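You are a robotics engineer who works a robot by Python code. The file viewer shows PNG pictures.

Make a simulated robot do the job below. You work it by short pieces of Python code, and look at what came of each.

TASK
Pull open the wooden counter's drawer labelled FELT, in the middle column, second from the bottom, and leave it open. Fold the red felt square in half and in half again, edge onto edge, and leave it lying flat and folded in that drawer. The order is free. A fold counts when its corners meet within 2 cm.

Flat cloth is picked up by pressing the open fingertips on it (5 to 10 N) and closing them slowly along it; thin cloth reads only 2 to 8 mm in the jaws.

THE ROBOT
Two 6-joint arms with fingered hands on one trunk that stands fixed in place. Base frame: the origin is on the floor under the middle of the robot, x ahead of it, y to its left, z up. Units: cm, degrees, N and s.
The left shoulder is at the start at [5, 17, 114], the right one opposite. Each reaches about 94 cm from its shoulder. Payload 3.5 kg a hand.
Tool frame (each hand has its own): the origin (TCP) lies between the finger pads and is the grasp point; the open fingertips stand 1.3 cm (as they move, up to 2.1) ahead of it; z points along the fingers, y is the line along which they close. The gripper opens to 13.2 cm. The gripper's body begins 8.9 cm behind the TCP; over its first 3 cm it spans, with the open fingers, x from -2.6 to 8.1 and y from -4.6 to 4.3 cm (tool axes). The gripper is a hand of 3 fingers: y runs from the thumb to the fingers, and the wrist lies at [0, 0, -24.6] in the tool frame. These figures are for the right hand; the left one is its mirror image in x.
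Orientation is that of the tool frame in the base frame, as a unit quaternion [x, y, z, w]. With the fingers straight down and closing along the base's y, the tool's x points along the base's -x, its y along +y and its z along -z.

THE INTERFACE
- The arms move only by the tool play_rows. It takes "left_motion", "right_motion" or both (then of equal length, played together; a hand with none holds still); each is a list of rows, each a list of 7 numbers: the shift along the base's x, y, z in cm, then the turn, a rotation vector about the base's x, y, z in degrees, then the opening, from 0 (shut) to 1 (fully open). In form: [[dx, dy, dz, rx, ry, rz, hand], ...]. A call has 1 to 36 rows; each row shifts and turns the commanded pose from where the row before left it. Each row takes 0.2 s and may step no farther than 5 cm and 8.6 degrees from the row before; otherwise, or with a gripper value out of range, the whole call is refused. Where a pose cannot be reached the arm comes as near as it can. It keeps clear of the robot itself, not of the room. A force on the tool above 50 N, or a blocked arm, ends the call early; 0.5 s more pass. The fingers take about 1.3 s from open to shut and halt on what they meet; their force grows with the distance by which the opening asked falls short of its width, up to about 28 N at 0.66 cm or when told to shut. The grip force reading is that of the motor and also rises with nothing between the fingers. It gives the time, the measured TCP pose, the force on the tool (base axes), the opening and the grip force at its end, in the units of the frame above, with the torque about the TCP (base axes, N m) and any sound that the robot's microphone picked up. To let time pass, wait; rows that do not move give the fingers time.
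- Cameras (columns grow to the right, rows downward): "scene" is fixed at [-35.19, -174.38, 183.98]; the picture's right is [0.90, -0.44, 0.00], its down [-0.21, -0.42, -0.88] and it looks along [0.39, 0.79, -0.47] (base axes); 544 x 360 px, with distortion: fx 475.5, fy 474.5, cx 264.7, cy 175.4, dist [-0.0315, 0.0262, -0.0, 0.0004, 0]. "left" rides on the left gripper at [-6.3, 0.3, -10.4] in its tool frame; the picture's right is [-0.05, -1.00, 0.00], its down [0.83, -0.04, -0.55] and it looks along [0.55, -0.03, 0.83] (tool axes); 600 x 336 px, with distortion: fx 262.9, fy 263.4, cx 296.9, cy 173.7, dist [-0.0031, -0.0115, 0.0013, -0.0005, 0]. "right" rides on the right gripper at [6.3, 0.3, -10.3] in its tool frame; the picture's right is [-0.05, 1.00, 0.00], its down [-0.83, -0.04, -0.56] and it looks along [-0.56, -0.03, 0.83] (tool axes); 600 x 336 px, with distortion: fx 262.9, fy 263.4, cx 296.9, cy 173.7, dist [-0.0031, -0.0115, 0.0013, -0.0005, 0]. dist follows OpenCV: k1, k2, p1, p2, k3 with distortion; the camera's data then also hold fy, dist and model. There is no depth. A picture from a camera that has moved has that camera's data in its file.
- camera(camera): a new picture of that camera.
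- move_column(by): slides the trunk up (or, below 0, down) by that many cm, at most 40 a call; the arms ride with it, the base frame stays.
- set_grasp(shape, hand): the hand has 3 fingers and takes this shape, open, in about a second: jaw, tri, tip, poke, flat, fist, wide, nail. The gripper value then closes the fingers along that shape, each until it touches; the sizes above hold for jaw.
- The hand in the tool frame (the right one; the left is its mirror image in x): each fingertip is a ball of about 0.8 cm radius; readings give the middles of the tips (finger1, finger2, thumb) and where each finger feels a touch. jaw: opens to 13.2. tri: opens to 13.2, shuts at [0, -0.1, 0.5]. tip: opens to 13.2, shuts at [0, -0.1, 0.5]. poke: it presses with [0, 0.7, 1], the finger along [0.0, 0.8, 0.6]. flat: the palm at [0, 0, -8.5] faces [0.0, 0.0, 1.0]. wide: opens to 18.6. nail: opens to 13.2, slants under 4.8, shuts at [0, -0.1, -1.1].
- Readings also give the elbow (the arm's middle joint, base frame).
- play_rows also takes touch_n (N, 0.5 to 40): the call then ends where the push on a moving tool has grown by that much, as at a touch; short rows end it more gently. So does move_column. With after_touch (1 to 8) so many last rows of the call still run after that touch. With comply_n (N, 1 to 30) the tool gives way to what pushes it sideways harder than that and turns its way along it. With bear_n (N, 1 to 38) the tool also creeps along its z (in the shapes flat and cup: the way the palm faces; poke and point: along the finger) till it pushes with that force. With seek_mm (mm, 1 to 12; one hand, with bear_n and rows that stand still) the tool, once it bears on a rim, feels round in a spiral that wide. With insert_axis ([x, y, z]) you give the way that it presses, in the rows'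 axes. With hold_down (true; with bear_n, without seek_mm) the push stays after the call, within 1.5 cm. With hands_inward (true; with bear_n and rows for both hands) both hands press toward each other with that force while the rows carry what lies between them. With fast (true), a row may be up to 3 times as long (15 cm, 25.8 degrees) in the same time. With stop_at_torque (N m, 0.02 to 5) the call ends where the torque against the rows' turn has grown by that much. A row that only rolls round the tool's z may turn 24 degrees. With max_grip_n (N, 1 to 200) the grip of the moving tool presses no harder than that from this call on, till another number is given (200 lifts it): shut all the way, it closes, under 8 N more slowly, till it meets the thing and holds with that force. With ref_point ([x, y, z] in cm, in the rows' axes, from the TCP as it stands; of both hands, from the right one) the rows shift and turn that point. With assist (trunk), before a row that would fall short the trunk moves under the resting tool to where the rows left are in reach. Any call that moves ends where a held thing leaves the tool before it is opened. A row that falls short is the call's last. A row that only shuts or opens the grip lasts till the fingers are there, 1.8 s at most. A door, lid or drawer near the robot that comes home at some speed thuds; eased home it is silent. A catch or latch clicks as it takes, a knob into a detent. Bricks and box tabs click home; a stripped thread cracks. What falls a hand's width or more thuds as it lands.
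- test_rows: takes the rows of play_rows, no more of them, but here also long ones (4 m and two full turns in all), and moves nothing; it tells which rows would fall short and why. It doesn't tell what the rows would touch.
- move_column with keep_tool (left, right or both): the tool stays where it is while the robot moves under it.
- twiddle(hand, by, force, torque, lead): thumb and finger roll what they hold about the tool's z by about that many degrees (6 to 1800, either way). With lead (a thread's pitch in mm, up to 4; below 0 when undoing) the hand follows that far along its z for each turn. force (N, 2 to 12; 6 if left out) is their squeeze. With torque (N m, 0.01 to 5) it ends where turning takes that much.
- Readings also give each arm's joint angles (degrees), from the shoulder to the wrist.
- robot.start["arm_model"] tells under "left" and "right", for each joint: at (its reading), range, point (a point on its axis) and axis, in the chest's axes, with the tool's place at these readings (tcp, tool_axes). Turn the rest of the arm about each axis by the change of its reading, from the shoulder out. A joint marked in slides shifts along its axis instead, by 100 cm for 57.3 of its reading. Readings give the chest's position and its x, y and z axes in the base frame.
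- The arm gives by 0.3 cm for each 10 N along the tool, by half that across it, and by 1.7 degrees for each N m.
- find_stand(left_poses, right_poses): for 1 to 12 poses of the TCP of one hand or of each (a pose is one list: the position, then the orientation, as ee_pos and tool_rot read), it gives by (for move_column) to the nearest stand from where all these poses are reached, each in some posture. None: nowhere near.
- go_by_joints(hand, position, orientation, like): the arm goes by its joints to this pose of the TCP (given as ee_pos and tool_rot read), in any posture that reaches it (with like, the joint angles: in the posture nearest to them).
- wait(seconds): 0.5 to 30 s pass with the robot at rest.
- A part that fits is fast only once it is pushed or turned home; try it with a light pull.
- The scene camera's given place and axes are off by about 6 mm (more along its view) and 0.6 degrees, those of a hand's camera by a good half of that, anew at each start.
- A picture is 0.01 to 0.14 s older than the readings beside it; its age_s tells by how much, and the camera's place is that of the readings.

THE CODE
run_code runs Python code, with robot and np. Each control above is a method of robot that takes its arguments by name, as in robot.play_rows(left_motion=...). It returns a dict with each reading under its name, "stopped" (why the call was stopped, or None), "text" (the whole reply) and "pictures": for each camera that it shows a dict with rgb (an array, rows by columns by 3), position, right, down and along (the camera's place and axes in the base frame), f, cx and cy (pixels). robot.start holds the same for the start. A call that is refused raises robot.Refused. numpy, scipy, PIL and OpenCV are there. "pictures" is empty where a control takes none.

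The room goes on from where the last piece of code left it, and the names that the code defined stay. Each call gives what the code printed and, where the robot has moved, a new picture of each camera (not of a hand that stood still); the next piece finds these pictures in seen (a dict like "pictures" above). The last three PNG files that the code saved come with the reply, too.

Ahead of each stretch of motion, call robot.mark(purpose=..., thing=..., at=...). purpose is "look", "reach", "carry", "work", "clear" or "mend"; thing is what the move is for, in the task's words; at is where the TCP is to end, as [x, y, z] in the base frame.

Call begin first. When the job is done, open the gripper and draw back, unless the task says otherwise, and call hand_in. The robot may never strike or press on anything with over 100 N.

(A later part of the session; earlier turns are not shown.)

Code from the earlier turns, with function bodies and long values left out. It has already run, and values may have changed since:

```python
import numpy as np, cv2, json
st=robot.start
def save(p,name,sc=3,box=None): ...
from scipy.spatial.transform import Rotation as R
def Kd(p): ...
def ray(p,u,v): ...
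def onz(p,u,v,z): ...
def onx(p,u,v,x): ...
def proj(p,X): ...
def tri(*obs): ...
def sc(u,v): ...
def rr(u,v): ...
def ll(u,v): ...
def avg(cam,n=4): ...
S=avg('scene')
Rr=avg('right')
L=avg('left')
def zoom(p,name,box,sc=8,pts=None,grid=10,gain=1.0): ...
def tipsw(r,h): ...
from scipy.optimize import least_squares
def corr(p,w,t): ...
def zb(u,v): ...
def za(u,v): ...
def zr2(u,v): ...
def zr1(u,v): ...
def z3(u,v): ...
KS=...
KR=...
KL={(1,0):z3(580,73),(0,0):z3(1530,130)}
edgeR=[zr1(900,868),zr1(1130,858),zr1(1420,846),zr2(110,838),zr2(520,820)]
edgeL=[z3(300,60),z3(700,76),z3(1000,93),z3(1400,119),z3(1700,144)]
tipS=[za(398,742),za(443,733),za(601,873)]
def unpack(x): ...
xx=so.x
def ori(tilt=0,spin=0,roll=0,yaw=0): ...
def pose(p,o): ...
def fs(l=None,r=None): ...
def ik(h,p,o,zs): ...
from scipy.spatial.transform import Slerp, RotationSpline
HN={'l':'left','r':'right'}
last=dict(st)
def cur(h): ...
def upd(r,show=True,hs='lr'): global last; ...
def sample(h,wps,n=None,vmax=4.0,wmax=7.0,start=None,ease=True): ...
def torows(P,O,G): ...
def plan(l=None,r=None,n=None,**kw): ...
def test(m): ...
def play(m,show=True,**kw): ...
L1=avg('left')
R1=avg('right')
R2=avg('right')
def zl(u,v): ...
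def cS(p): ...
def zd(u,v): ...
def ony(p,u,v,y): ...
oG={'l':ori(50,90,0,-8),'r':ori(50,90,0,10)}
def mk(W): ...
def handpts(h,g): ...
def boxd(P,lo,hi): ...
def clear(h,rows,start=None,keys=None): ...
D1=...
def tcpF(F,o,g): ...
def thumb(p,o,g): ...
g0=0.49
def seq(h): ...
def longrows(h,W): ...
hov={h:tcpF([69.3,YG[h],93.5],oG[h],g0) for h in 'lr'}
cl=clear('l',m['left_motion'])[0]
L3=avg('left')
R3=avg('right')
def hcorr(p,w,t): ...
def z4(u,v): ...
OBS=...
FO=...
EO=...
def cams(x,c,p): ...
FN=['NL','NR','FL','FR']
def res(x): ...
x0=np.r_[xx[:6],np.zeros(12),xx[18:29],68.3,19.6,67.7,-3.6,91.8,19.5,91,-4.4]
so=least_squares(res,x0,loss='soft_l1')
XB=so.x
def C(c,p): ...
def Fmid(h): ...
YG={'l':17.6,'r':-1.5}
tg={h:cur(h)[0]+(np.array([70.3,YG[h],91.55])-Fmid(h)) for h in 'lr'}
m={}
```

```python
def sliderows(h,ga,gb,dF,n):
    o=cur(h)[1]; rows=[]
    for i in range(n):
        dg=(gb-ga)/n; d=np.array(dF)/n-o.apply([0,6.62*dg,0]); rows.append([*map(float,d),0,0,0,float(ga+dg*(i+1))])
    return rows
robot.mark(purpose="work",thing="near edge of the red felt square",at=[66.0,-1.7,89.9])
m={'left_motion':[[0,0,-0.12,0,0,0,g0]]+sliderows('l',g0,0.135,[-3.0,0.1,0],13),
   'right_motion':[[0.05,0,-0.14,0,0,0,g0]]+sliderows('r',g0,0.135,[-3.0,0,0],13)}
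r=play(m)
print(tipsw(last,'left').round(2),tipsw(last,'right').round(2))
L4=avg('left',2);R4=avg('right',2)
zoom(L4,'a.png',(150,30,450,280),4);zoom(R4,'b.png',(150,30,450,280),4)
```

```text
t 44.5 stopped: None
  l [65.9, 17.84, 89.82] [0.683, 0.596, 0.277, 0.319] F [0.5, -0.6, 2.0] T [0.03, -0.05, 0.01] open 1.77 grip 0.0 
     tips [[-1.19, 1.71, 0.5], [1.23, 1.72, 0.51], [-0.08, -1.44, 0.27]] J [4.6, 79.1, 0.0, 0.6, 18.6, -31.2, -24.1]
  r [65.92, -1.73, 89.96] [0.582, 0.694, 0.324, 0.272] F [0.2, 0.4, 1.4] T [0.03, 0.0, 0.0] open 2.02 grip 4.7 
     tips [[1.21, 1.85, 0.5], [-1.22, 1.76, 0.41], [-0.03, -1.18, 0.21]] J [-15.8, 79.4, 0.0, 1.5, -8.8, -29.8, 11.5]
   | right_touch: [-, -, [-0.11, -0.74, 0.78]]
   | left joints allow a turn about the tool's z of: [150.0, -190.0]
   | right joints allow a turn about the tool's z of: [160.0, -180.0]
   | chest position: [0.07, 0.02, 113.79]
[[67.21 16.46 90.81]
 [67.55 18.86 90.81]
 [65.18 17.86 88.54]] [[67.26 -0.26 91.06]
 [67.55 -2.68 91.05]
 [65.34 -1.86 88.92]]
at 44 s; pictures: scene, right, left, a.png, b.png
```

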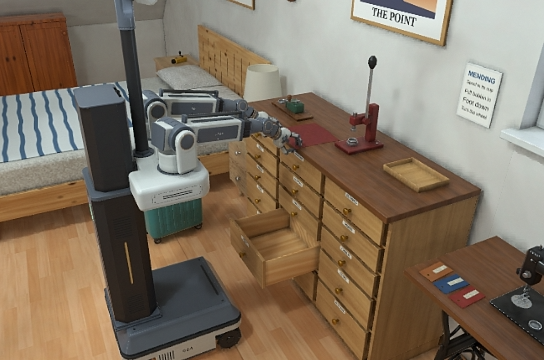

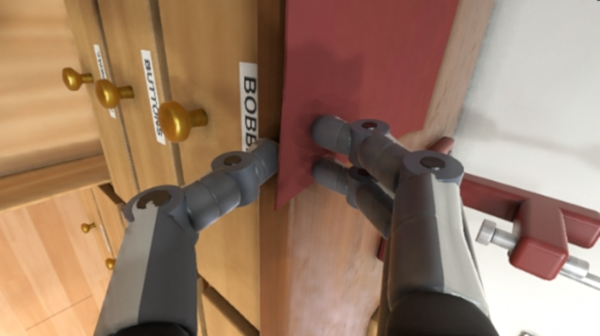

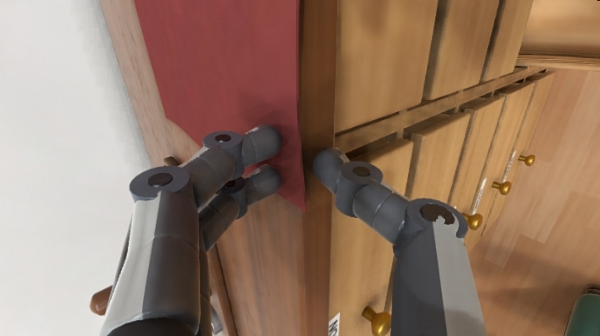

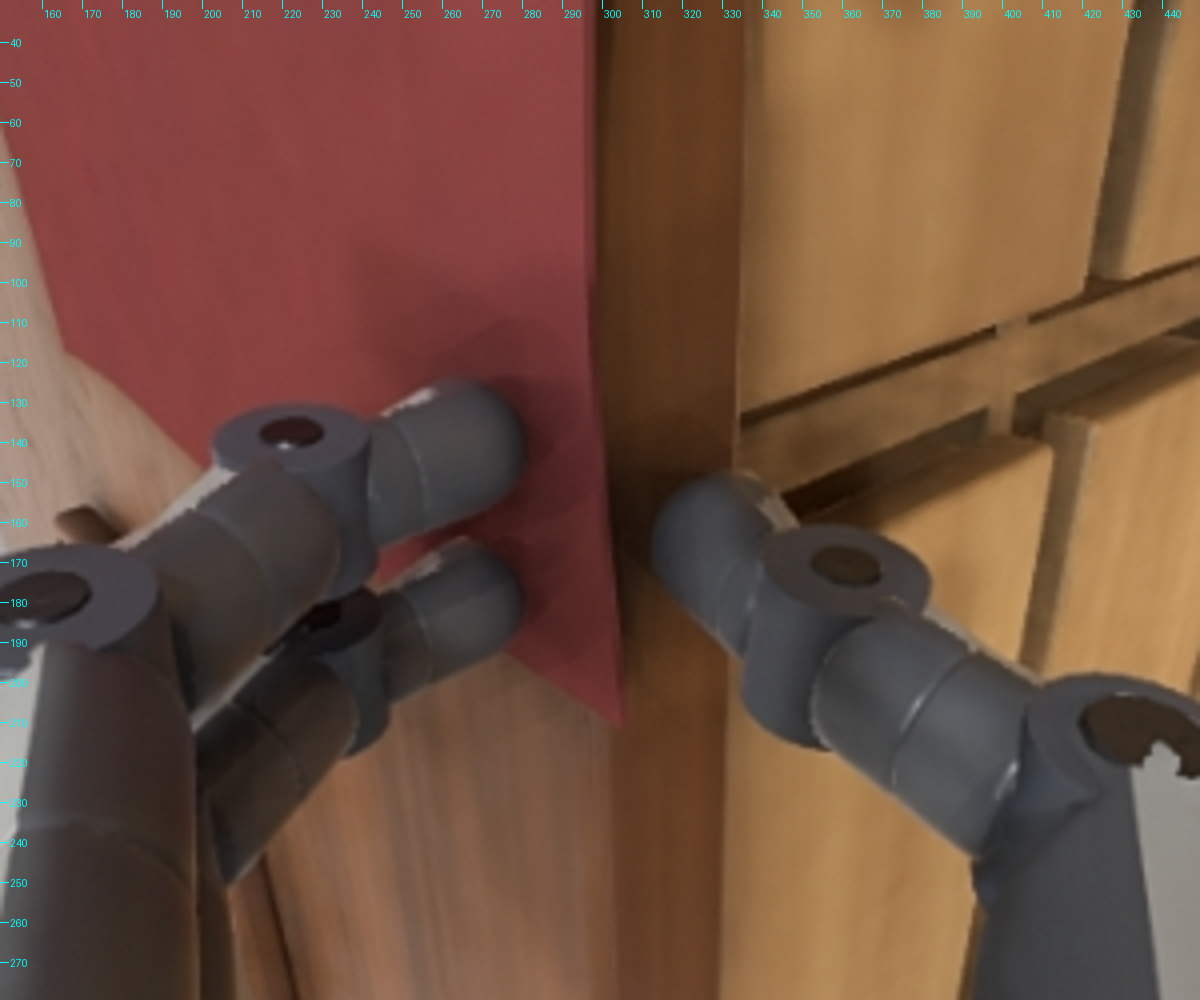

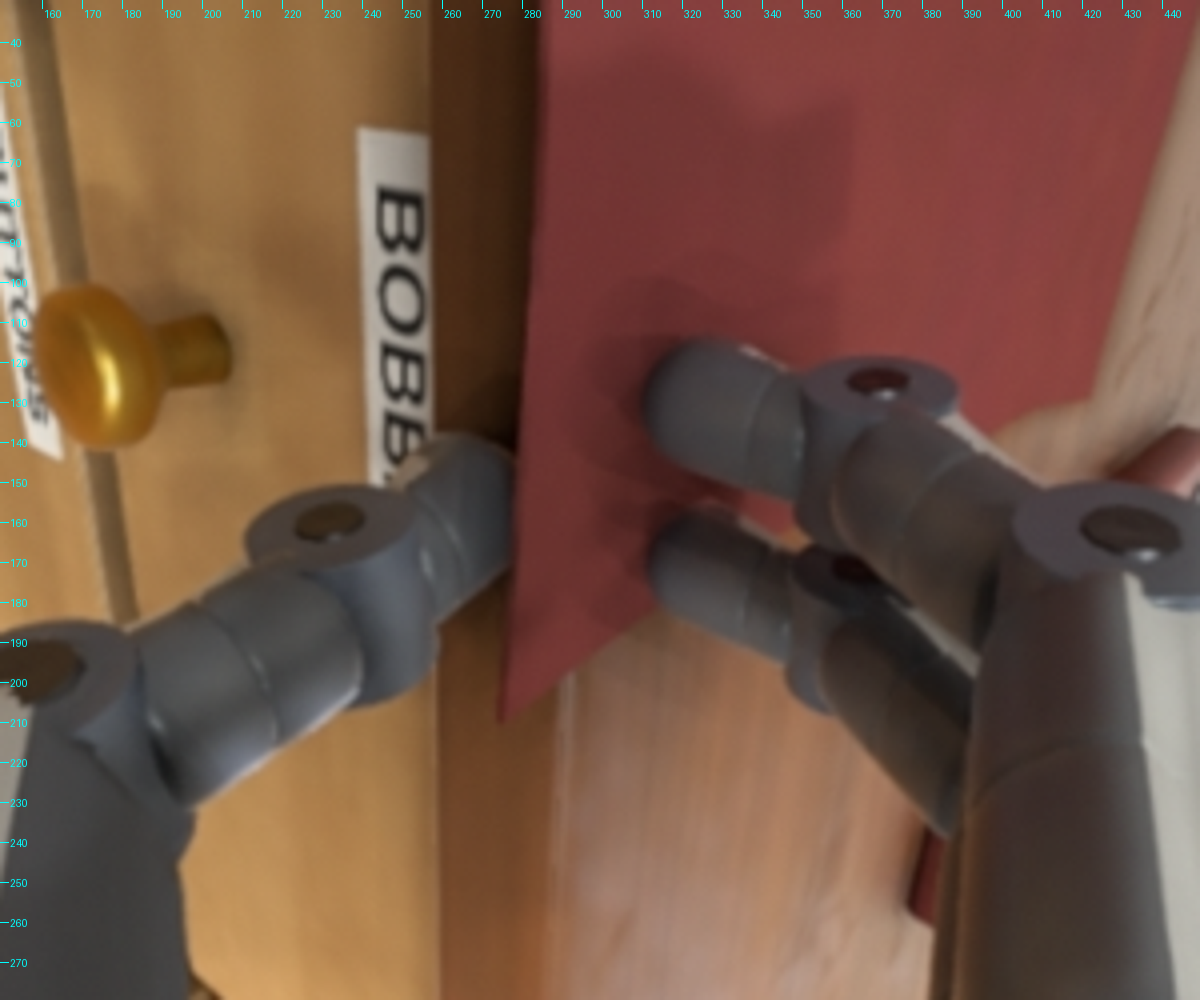

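```python
def z5(u,v): return (150+u/4-.5,30+v/4-.5)
for c,p,qs in (('l',L4,[(625,725),(605,450),(592,200),(66,350)]),('r',R4,[(500,722),(515,480),(540,150),(1092,400)])):
    print(c,[onz(C(c,p),*z5(*q),90.2).round(2) for q in qs])
print(r['text'])
```

```text
l [array([65.24, 20.22, 90.2 ]), array([65.47, 16.57, 90.2 ]), array([65.55, 13.9 , 90.2 ]), array([88.69, 19.81, 90.2 ])]
r [array([64.57, -3.91, 90.2 ]), array([64.71, -0.88, 90.2 ]), array([64.92,  2.42, 90.2 ]), array([88.15, -4.47, 90.2 ])]
clock: 44.5
left_ee_pos: [65.9, 17.84, 89.82]
left_tool_rot: [0.683, 0.596, 0.277, 0.319]
left_contact_force: [0.5, -0.6, 2.0]
left_ft_torque: [0.03, -0.05, 0.01]
left_opening: 1.77
left_grasp_force: 0.0
left_shape: tip
left_fingertips: [[-1.19, 1.71, 0.5], [1.23, 1.72, 0.51], [-0.08, -1.44, 0.27]]
left_joint angles: [4.6, 79.1, 0.0, 0.6, 18.6, -31.2, -24.1]
left_elbow: [37.01, 19.44, 107.74]
right_ee_pos: [65.92, -1.73, 89.96]
right_tool_rot: [0.582, 0.694, 0.324, 0.272]
right_contact_force: [0.2, 0.4, 1.4]
right_ft_torque: [0.03, 0.0, 0.0]
right_opening: 2.02
right_grasp_force: 4.7
right_shape: jaw
right_fingertips: [[1.21, 1.85, 0.5], [-1.22, 1.76, 0.41], [-0.03, -1.18, 0.21]]
right_touch: [-, -, [-0.11, -0.74, 0.78]]
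right_joint angles: [-15.8, 79.4, 0.0, 1.5, -8.8, -29.8, 11.5]
right_elbow: [37.84, -7.82, 107.73]
left joints allow a turn about the tool's z of: [150.0, -190.0]
right joints allow a turn about the tool's z of: [160.0, -180.0]
trunk travel left (down, up): [-62.5, 8.5]
chest position: [0.07, 0.02, 113.79]
chest axes: [[1.0, 0.0, -0.0007], [0.0, 1.0, -0.0002], [0.0007, 0.0002, 1.0]]
at 44 s; pictures: none, as the robot has not moved
```

```python
robot.mark(purpose="reach",thing="near corners of the red felt square",at=[65.3,-1.7,90.8])
m={}
for h in 'lr':
    m[HN[h]+'_motion']=sliderows(h,0.135,0.06,[-1.1,0,0],3)+sliderows(h,0.06,0.0,[-0.25,0,0.15],2)+[[0,0,0,0,0,0,0]]*3
r=play(m)
print(tipsw(last,'left').round(2),tipsw(last,'right').round(2))
L4=avg('left',2);R4=avg('right',2)
zoom(L4,'a.png',(150,30,450,280),4);zoom(R4,'b.png',(150,30,450,280),4)
```

```text
t 46.0 stopped: None
  l [65.34, 17.77, 90.71] [0.683, 0.594, 0.28, 0.32] F [1.6, -2.6, 6.8] T [0.03, -0.17, -0.02] open 0.73 grip 28.7 
     tips [[-1.19, 0.94, 0.38], [1.22, 1.08, 0.42], [-0.07, -0.37, 0.15]] J [4.6, 79.8, 0.0, 0.2, 18.5, -31.5, -24.0]
  r [65.01, -1.55, 90.55] [0.582, 0.694, 0.325, 0.272] F [1.3, 2.3, 1.6] T [0.05, -0.03, 0.02] open 0.72 grip 14.7 
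     tips [[1.21, 1.04, 0.41], [-1.18, 1.05, 0.41], [-0.09, -0.37, 0.07]] J [-16.3, 80.2, 0.0, 1.0, -9.2, -30.6, 12.0]
   | left hand out of reach, approached as far as the arm can: row 5 (row 5: joint 3 at its end (1 is at the shoulder); short by 0.4 cm and 0.0 degrees)
   | left joints allow a turn about the tool's z of: [150.0, -190.0]
   | right joints allow a turn about the tool's z of: [160.0, -180.0]
   | chest position: [0.04, -0.0, 113.8]
[[66.06 16.47 91.19]
 [66.51 18.84 91.28]
 [65.21 17.72 90.33]] [[65.76 -0.19 91.09]
 [66.19 -2.54 91.09]
 [64.85 -1.67 90.22]]
at 46 s; pictures: scene, right, left, a.png, b.png
```

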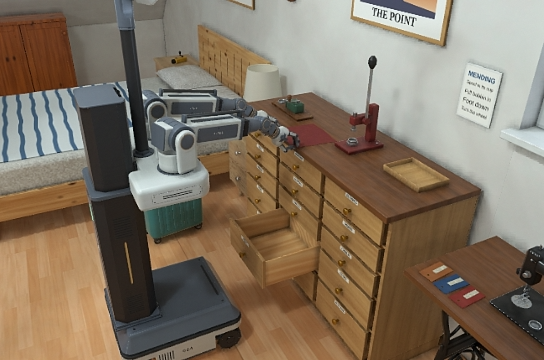

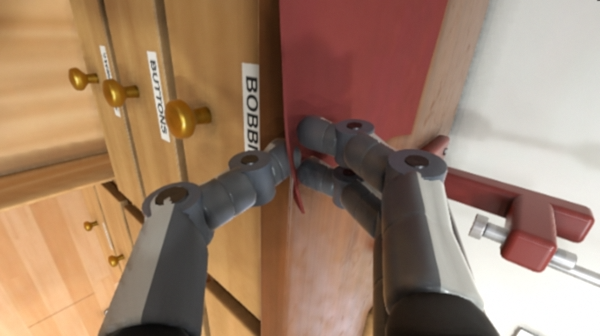

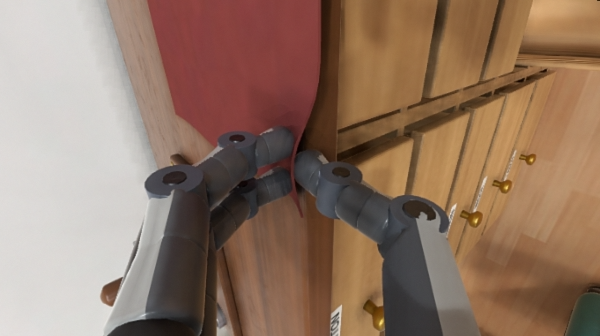

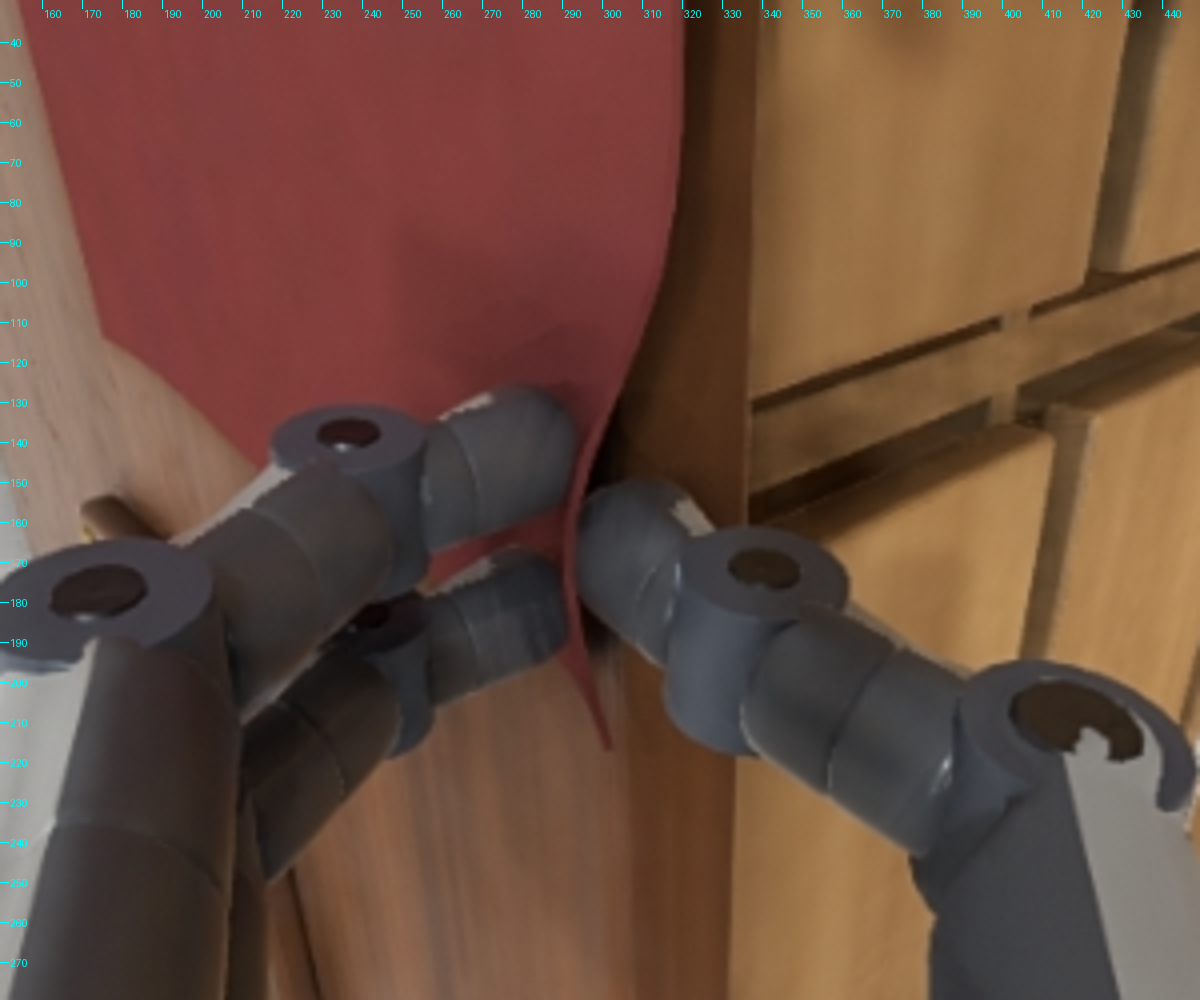

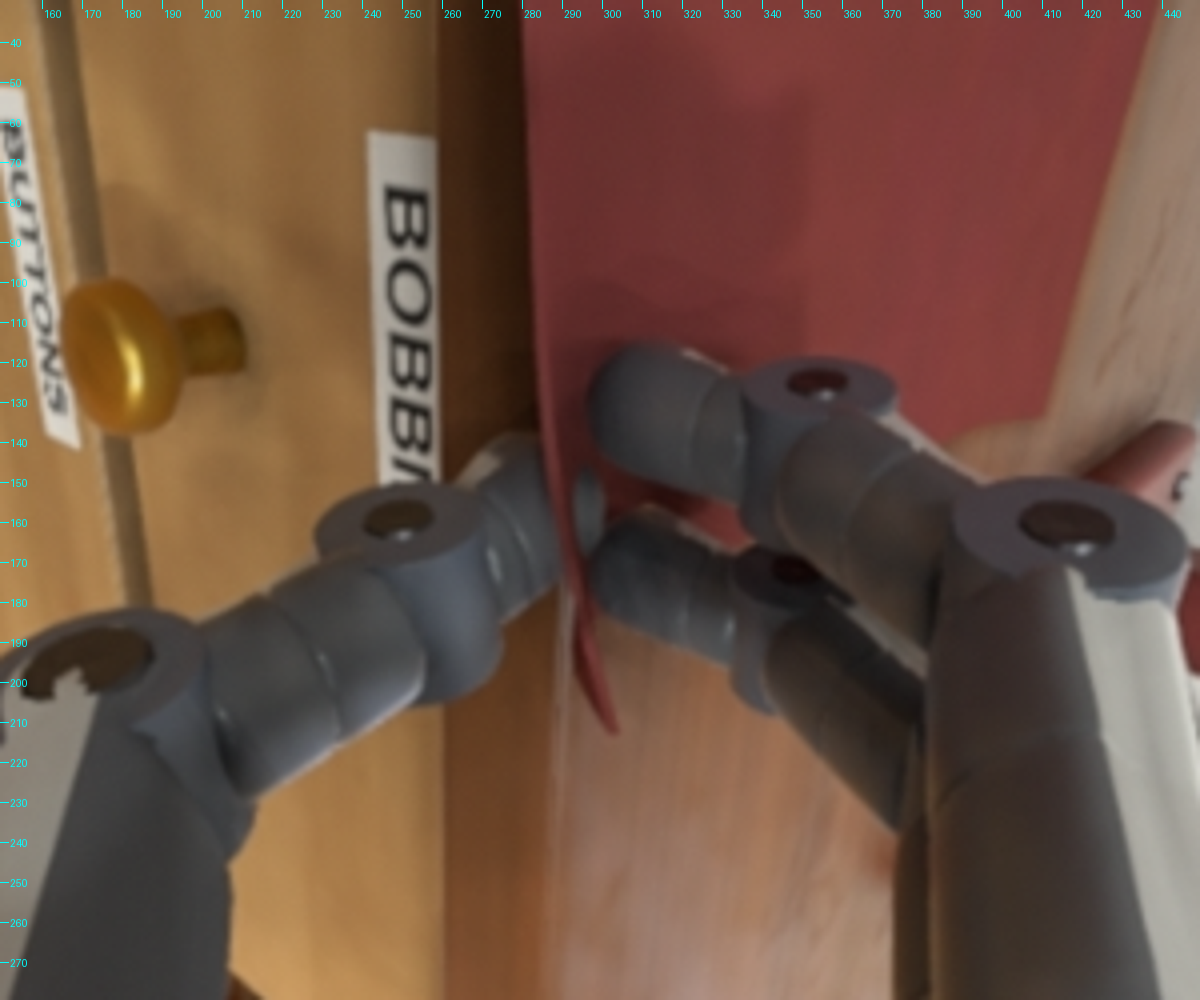

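```python
def oT(h,t): return R.from_euler('y',50-t,degrees=True)*oG[h]
YH={'l':17.6,'r':-1.4}
robot.mark(purpose="work",thing="first fold of the red felt square",at=[64,-1.4,101.5])
m=plan(l=[([65.3,YH['l'],94],oT('l',43),0),([64,YH['l'],101.5],oT('l',28),0)],r=[([65.0,YH['r'],94],oT('r',43),0),([63.7,YH['r'],101.5],oT('r',28),0)],vmax=1.4)
test(m)
r=play(m)
L5=avg('left',2);R5=avg('right',2);S5=avg('scene',3)
zoom(S5,'a.png',(240,80,380,180),10,gain=1.3)
```

```text
left_motion 11 max step 1.17 2.58
right_motion 11 max step 1.19 2.43
every row is in reach
left fingertips at the last pose, as now bent (base frame): [[64.9, 16.3, 101.3], [65.3, 18.6, 101.2], [63.6, 17.6, 100.9]]
right fingertips at the last pose, as now bent (base frame): [[64.7, -0.1, 101.8], [65.0, -2.5, 101.6], [63.5, -1.5, 101.3]]
t 48.8 stopped: None
  l [63.95, 17.48, 101.21] [0.725, 0.646, 0.138, 0.198] F [0.3, -1.8, -0.9] T [-0.02, 0.01, 0.03] open 0.69 grip 28.3 
     tips [[-1.22, 0.87, 0.42], [1.19, 0.74, 0.28], [-0.02, -0.34, 0.08]] J [3.9, 100.8, 0.0, 3.8, 8.3, -74.1, -10.9]
  r [63.83, -1.45, 101.57] [0.632, 0.734, 0.207, 0.135] F [-0.1, 2.0, -0.7] T [0.05, -0.02, 0.02] open 0.25 grip 28.4 
     tips [[1.18, 1.04, 0.41], [-1.18, 0.59, 0.35], [-0.04, -0.19, 0.12]] J [-14.5, 100.8, 0.0, 4.5, 0.8, -72.2, 6.0]
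   | left joints allow a turn about the tool's z of: [160.0, -180.0]
   | right joints allow a turn about the tool's z of: [160.0, -170.0]
   | chest position: [0.13, 0.01, 113.92]
at 52 s; pictures: scene, right, left, a.png
```

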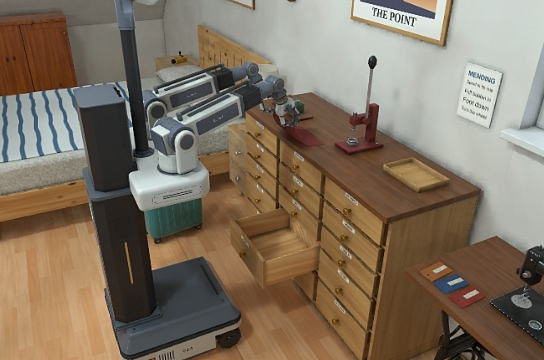

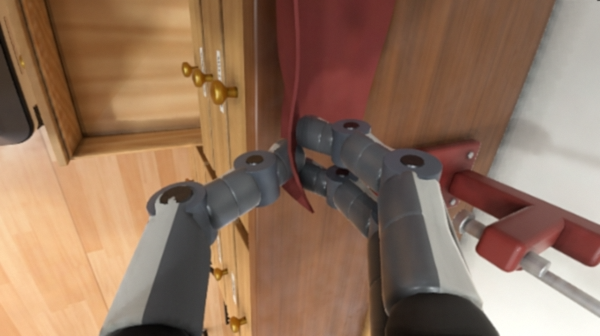

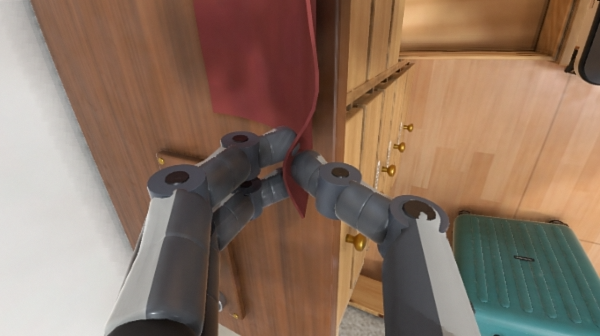

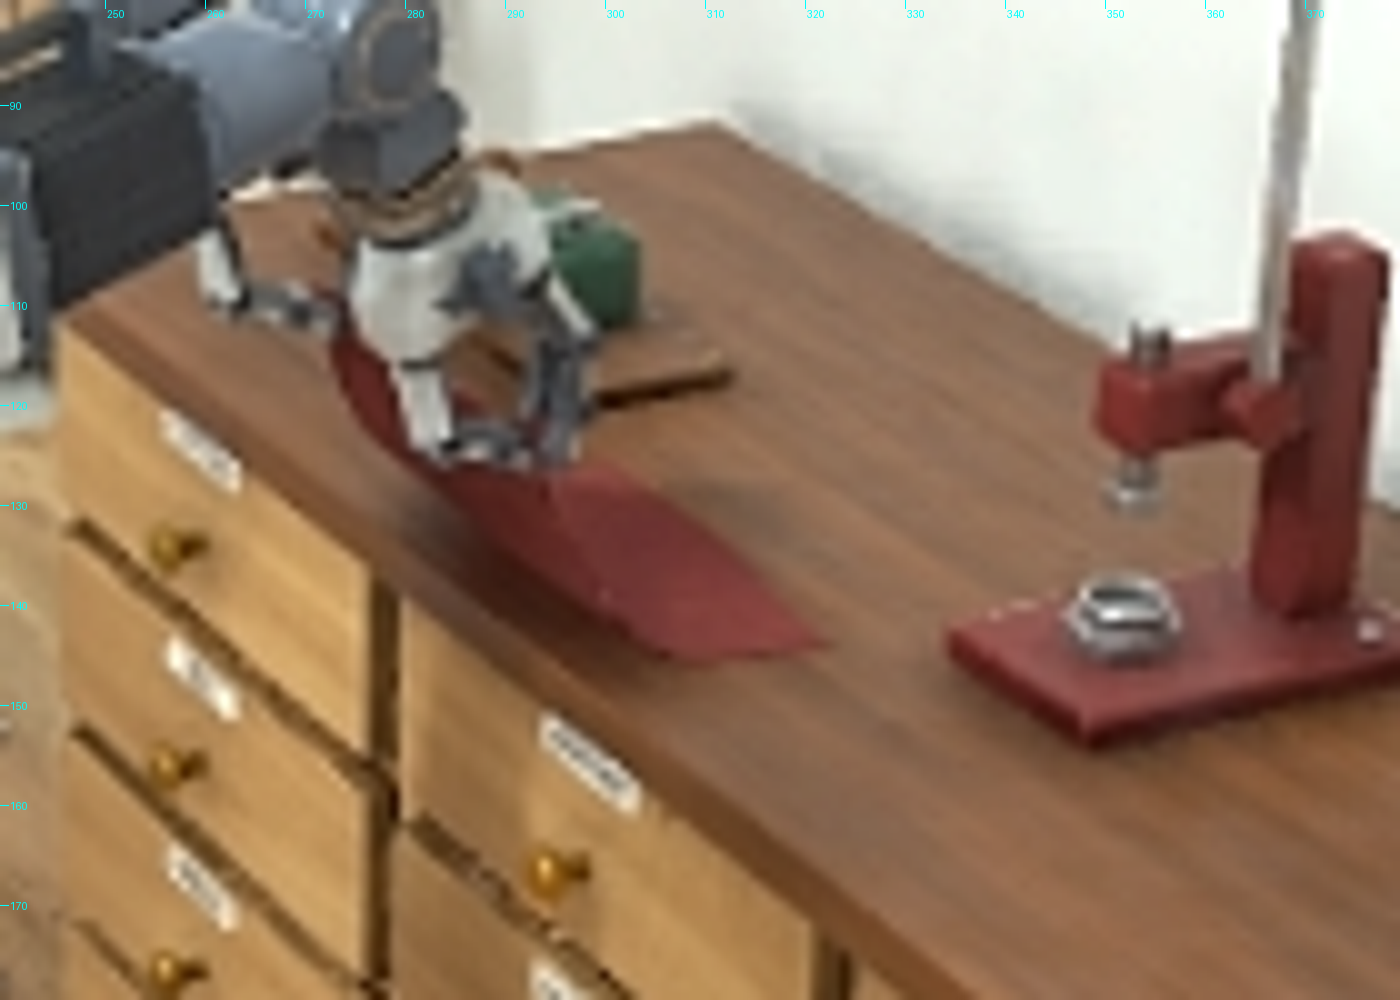

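```python
zoom(L5,'a.png',(150,0,450,250),4,gain=1.3);zoom(R5,'b.png',(200,0,500,250),4,gain=1.3)
def ze(u,v): return (240+u/10-.5,80+v/10-.5)
print([onz(C('s',S5),*ze(*q),90.2).round(1) for q in [(832,645),(605,462),(700,665)]])
print(onz(C('l',L5),212,112,90.2).round(1),onz(C('l',L5),194,5,90.2).round(1),onz(C('r',R5),367,115,90.2).round(1),onz(C('r',R5),396,3,90.2).round(1))
```

```text
[array([78.3, -5.4, 90.2]), array([79.6, 18.4, 90.2]), array([71.5, -4.6, 90.2])]
[80.7 19.2 90.2] [80.4  9.1 90.2] [79.1 -3.1 90.2] [80.3  7.7 90.2]
at 52 s; pictures: a.png, b.png
```

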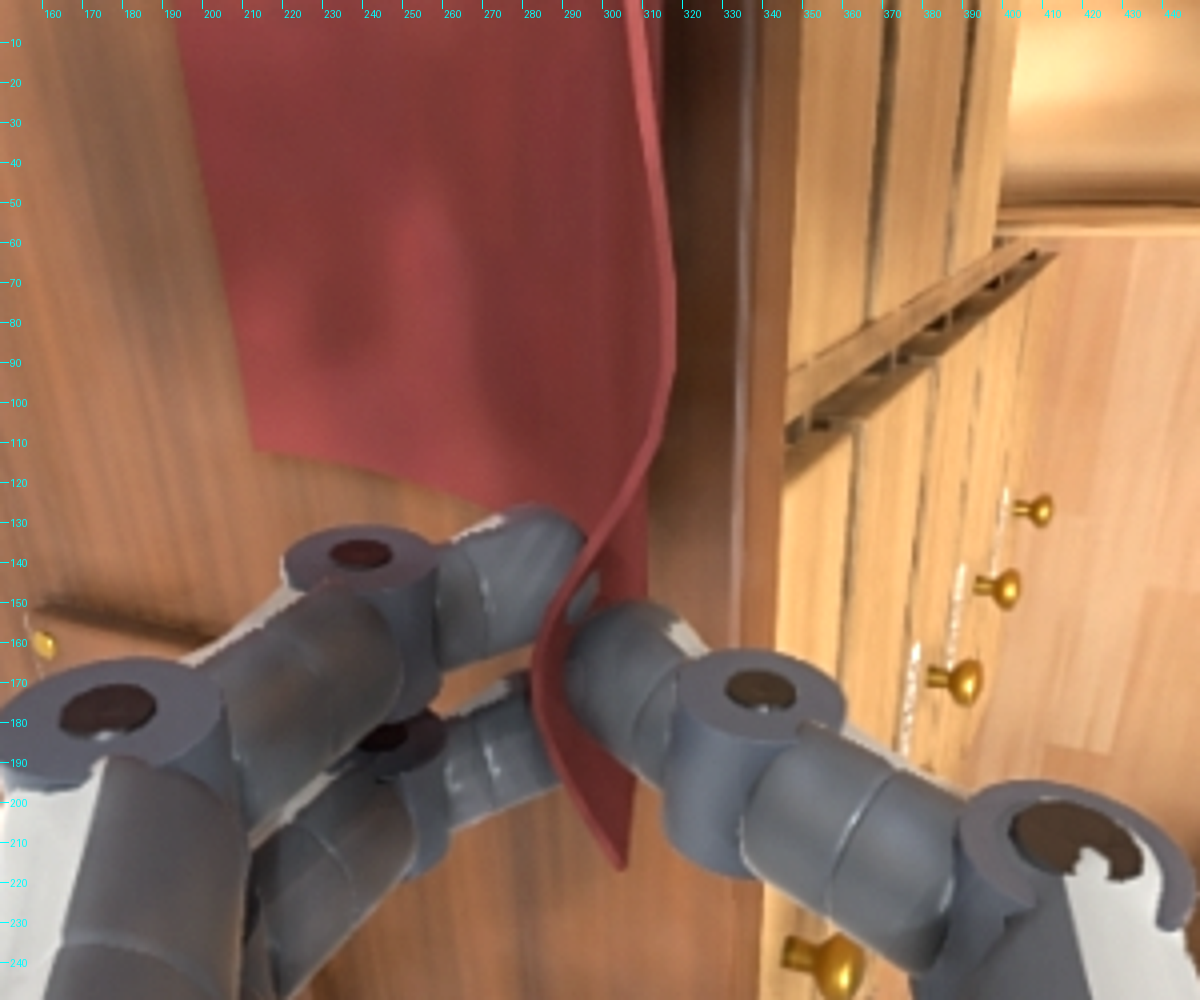

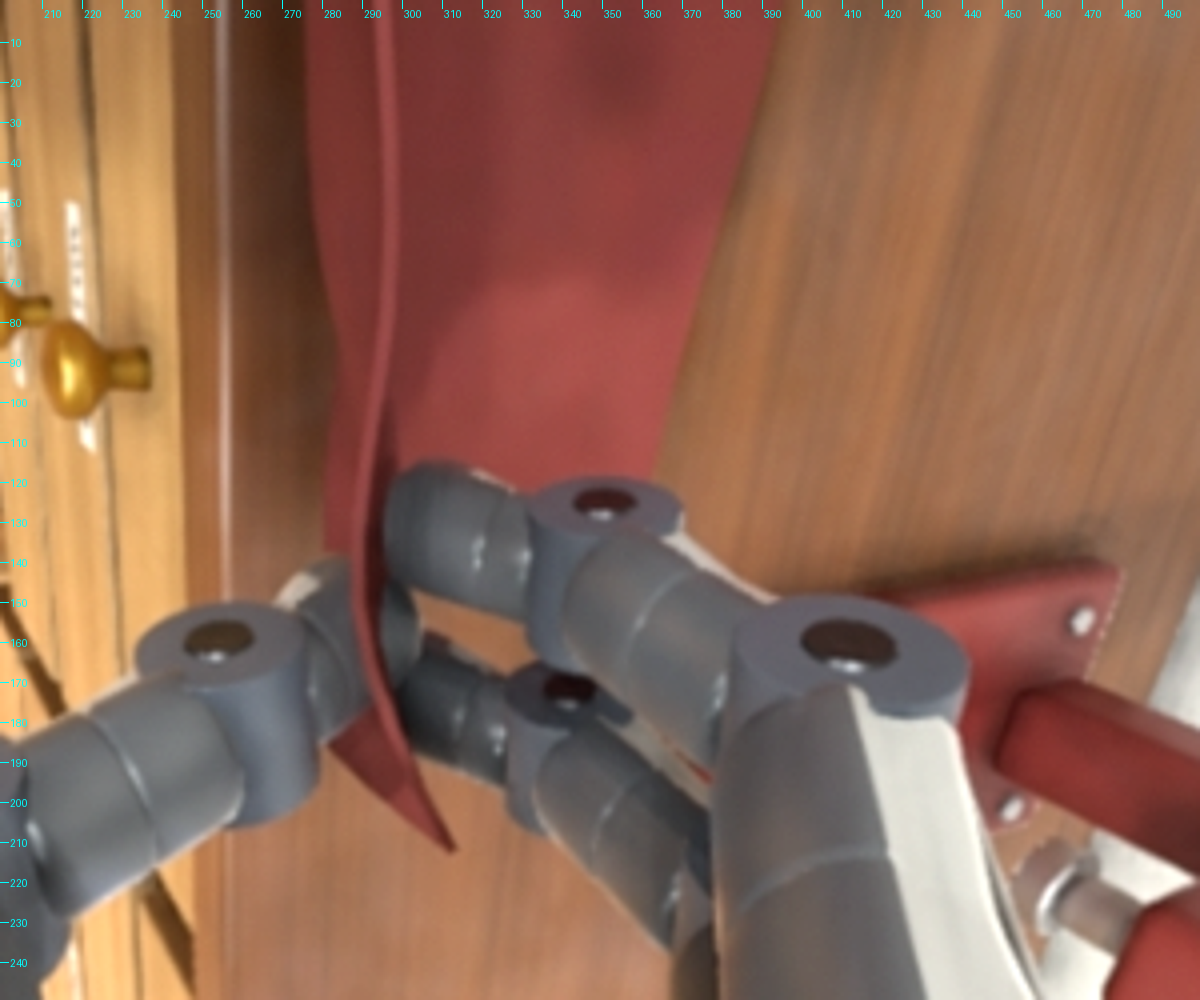

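```python
oE={'l':ori(14,90,-4,-7),'r':ori(14,90,4,-1)}
def mid(a,b,t): return Slerp([0,1],R.concatenate([a,b]))(t)
ol,orr=cur('l')[1],cur('r')[1]
m=plan(l=[([70,17.3,99.8],mid(ol,oE['l'],.5),0),([75.3,17.1,96.8],mid(ol,oE['l'],.9),0),([77.4,16.9,93.8],oE['l'],0)],
       r=[([68.9,-1.5,99.6],mid(orr,oE['r'],.5),0),([73.5,-1.7,96.6],mid(orr,oE['r'],.9),0),([75.3,-1.9,93.8],oE['r'],0)],vmax=1.4)
test(m)
robot.mark(purpose="work",thing="first fold of the red felt square",at=[75.3,-1.9,93.8])
r=play(m)
L6=avg('left',2);R6=avg('right',2);S6=avg('scene',3)
zoom(L6,'a.png',(150,0,450,250),4,gain=1.3);zoom(R6,'b.png',(150,0,450,250),4,gain=1.3);zoom(S6,'c.png',(240,80,380,180),10,gain=1.3)
```

```text
left_motion 16 max step 1.21 1.29
right_motion 16 max step 1.08 1.65
every row is in reach
left fingertips at the last pose, as now bent (base frame): [[78.2, 15.7, 93.6], [78.4, 18.1, 93.6], [77.0, 17.1, 93.6]]
right fingertips at the last pose, as now bent (base frame): [[76.3, -0.7, 93.7], [75.9, -3.1, 93.5], [75.1, -1.9, 93.6]]
t 56.0 stopped: None
  l [77.55, 16.97, 93.73] [0.742, 0.659, 0.057, 0.114] F [0.4, -1.4, -0.3] T [0.03, -0.03, 0.0] open 0.69 grip 28.6 
     tips [[-1.22, 0.87, 0.42], [1.19, 0.74, 0.28], [0.03, -0.27, 0.0]] J [2.0, 93.2, 0.0, 14.1, 6.1, -79.7, -9.1]
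  r [75.27, -1.77, 93.79] [0.711, 0.692, 0.108, 0.06] F [-0.3, 0.7, 0.4] T [0.05, 0.01, 0.04] open 0.23 grip 27.7 
     tips [[1.18, 1.04, 0.41], [-1.18, 0.59, 0.35], [-0.04, -0.19, 0.12]] J [-11.9, 93.3, 0.0, 13.6, 0.8, -79.0, 13.4]
   | left joints allow a turn about the tool's z of: [160.0, -180.0]
   | right joints allow a turn about the tool's z of: [150.0, -180.0]
   | chest position: [0.17, 0.01, 113.92]
at 60 s; pictures: scene, right, left, a.png, b.png, c.png
```

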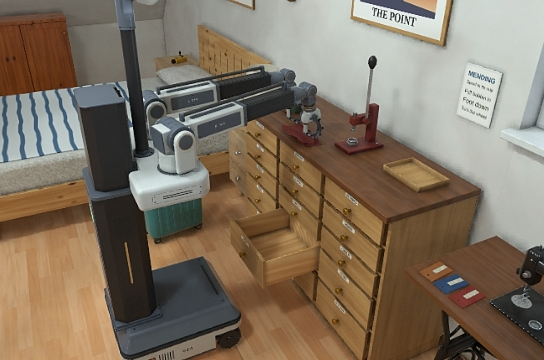

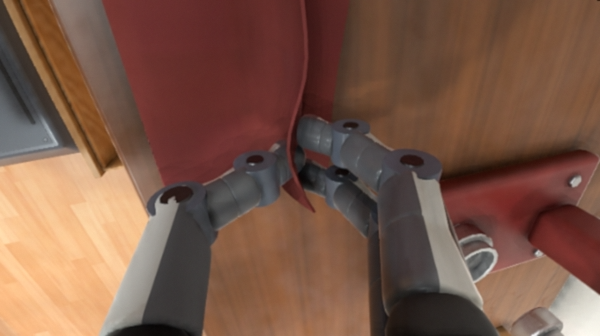

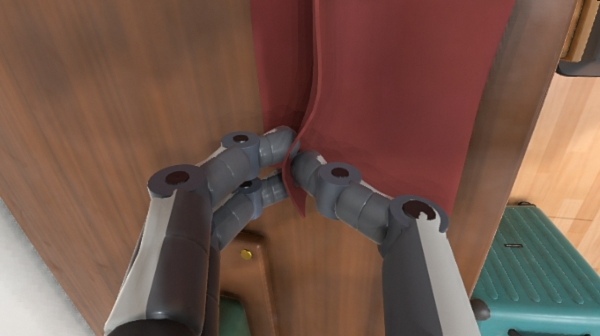

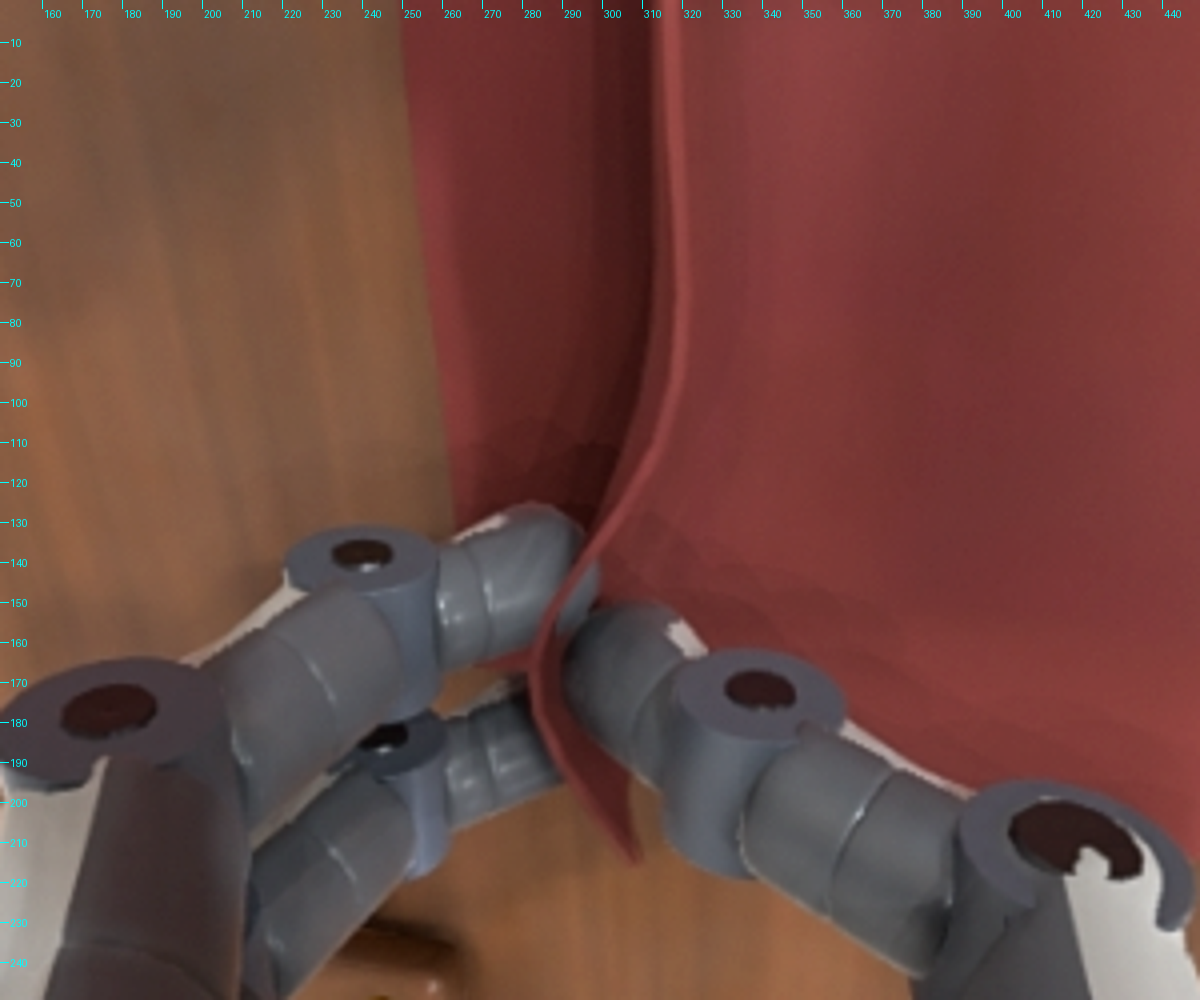

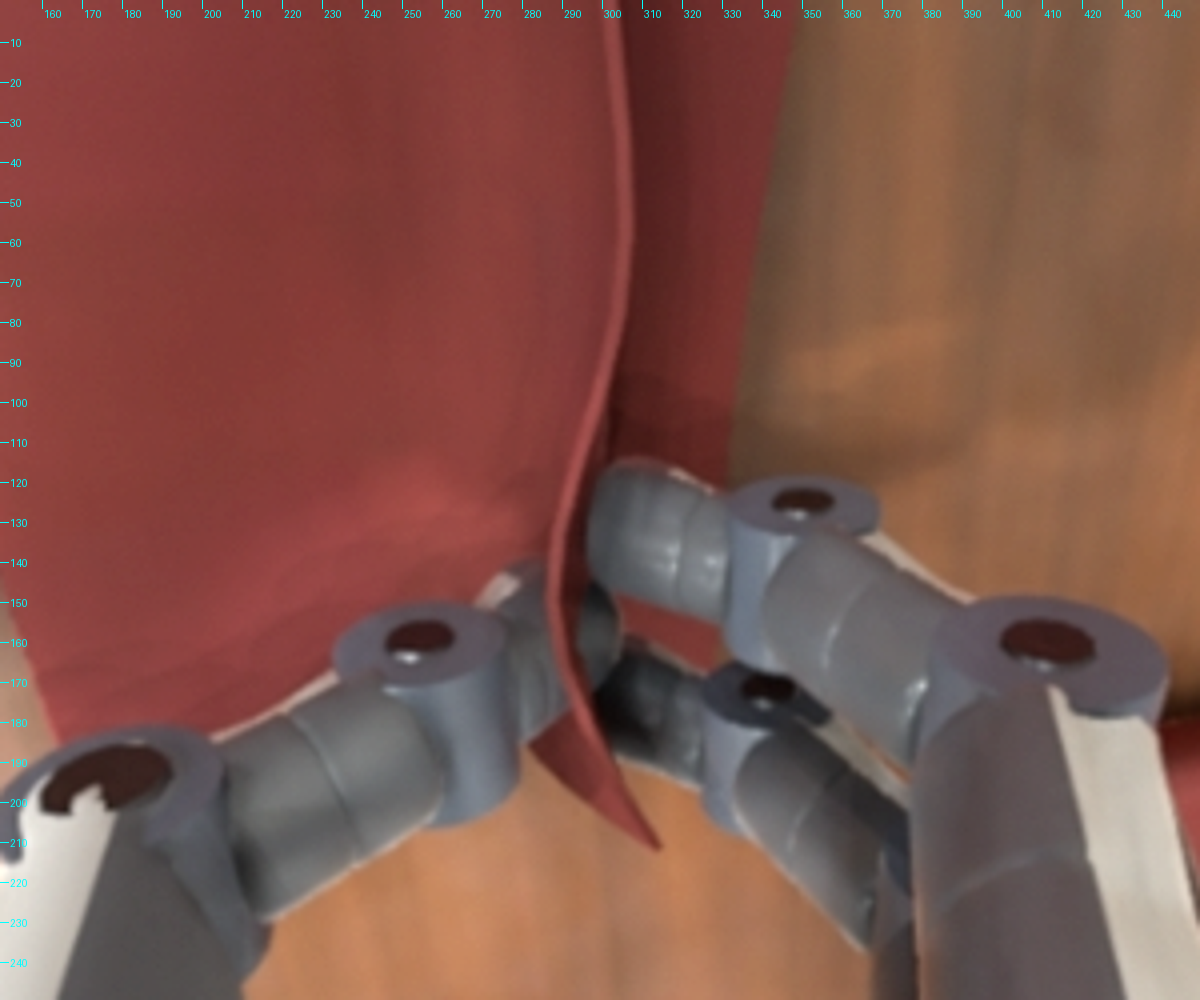

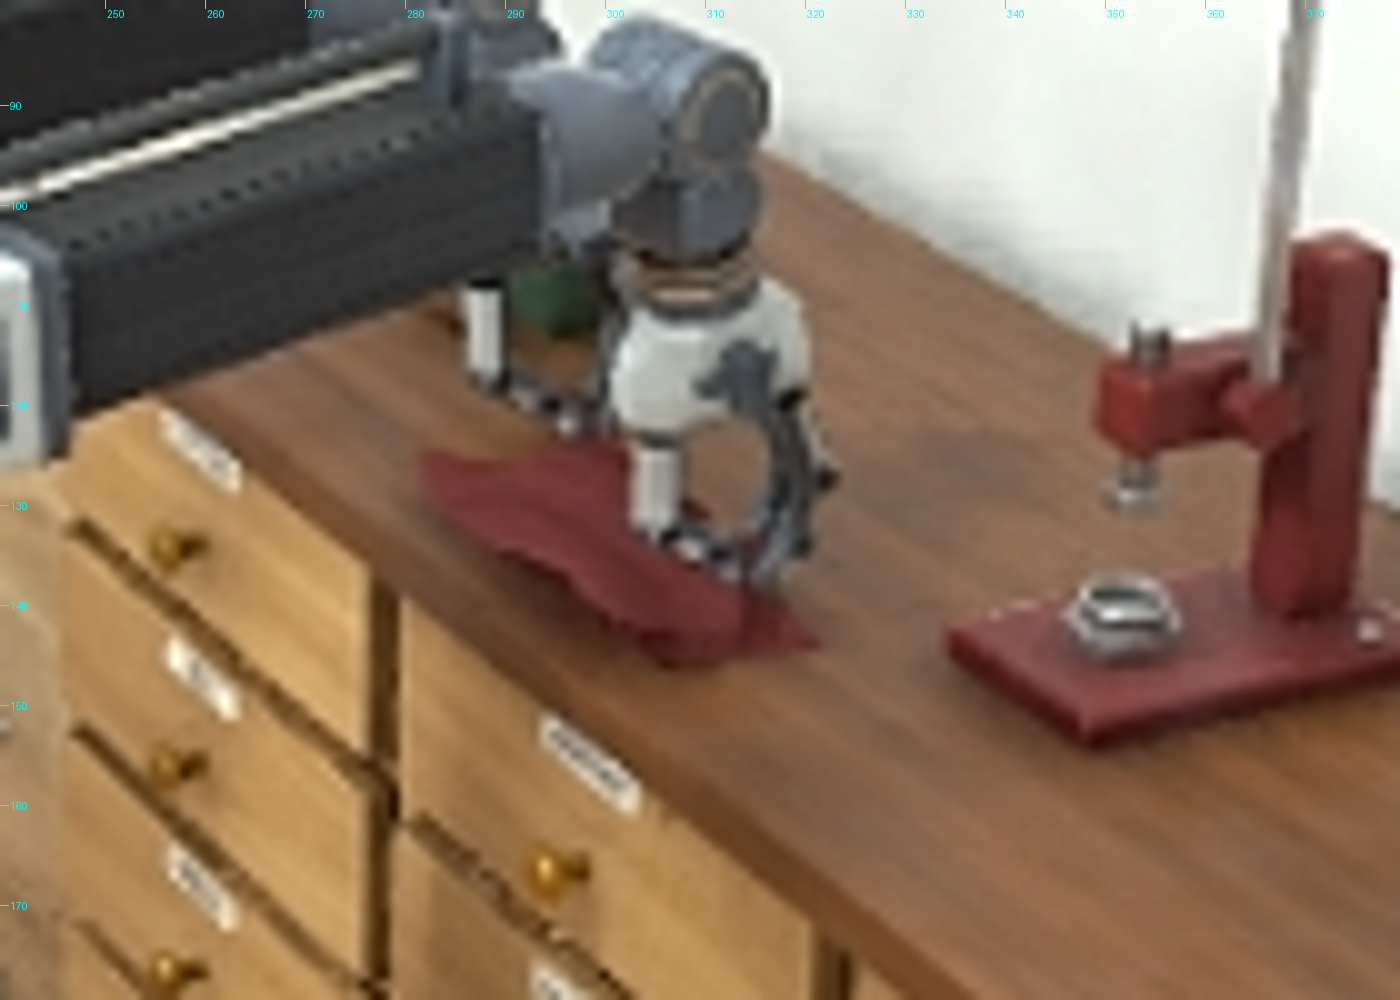

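```python
def z6(u,v): return (150+u/4-.5,v/4-.5)
cl,cr=C('l',L6),C('r',R6)
print('lower edge l',[onz(cl,*z6(*q),90.2).round(1) for q in [(402,20),(454,520),(478,668),(528,676)]])
print('lower edge r',[onz(cr,*z6(*q),90.2).round(1) for q in [(794,20),(727,480),(724,680),(630,640)]])
print('crease l',[onz(cl,*q,91).round(1) for q in [(513,3),(470,150),(451,225)]],'r',[onz(cr,*q,91).round(1) for q in [(101,3),(140,115),(163,185)]])
for h,c,uv in (('l',cl,z6(638,862)),('r',cr,z6(660,851))):
    print(h,'held corner',[onz(c,*uv,z).round(1) for z in (94.2,94.8,95.4)])
print([onz(C('s',S6),*ze(*q),90.2).round(1) for q in [(822,643),(675,667)]])
```

```text
lower edge l [array([80.7,  9.9, 90.2]), array([80.8, 16.6, 90.2]), array([80.7, 19.2, 90.2]), array([79.8, 19.3, 90.2])]
lower edge r [array([79.8,  4.3, 90.2]), array([78.7, -1.7, 90.2]), array([78.6, -5.2, 90.2]), array([77. , -4.1, 90.2])]
crease l [array([69.2, 10.7, 91. ]), array([69.3, 17. , 91. ]), array([69.3, 21.8, 91. ])] r [array([68.7,  5.3, 91. ]), array([68.5,  0.5, 91. ]), array([68.3, -3.5, 91. ])]
l held corner [array([77.1, 19.7, 94.2]), array([77. , 19.3, 94.8]), array([76.8, 18.8, 95.4])]
r held corner [array([76.2, -5.2, 94.2]), array([76.1, -4.8, 94.8]), array([75.9, -4.3, 95.4])]
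[array([78. , -5. , 90.2]), array([70.4, -4.3, 90.2])]
at 60 s; pictures: none, as the robot has not moved
```

```python
def zoomc(p,name,box,sc=20,lo=20,hi=150,pts=None):
    q=dict(p); a=p['rgb'].astype(float); q['rgb']=(np.clip((a-lo)/(hi-lo),0,1)*255).astype(np.uint8); zoom(q,name,box,sc,pts=pts,grid=5)
S6=avg('scene',6)
g=[[x,-4.6,z] for x in (68,70,72,74,76,78,80) for z in (90.2,92.2,94.2)]
zoomc(S6,'a.png',(278,115,330,155),26,pts=proj(C('s',S6),g))
print(proj(C('s',S6),tipsw(last,'right')),proj(C('s',S6),tipsw(last,'left')))
R6=avg('right',2); zoomc(R6,'b.png',(80,0,380,240),5,lo=30,hi=190)
```

```text
[[314.37654384 134.08438456]
 [316.0502835  136.51546555]
 [313.33490313 135.66885433]] [[300.78288997 121.76055185]
 [298.64517559 120.16557907]
 [297.5945678  121.04996511]]
at 66 s; pictures: a.png, b.png
```

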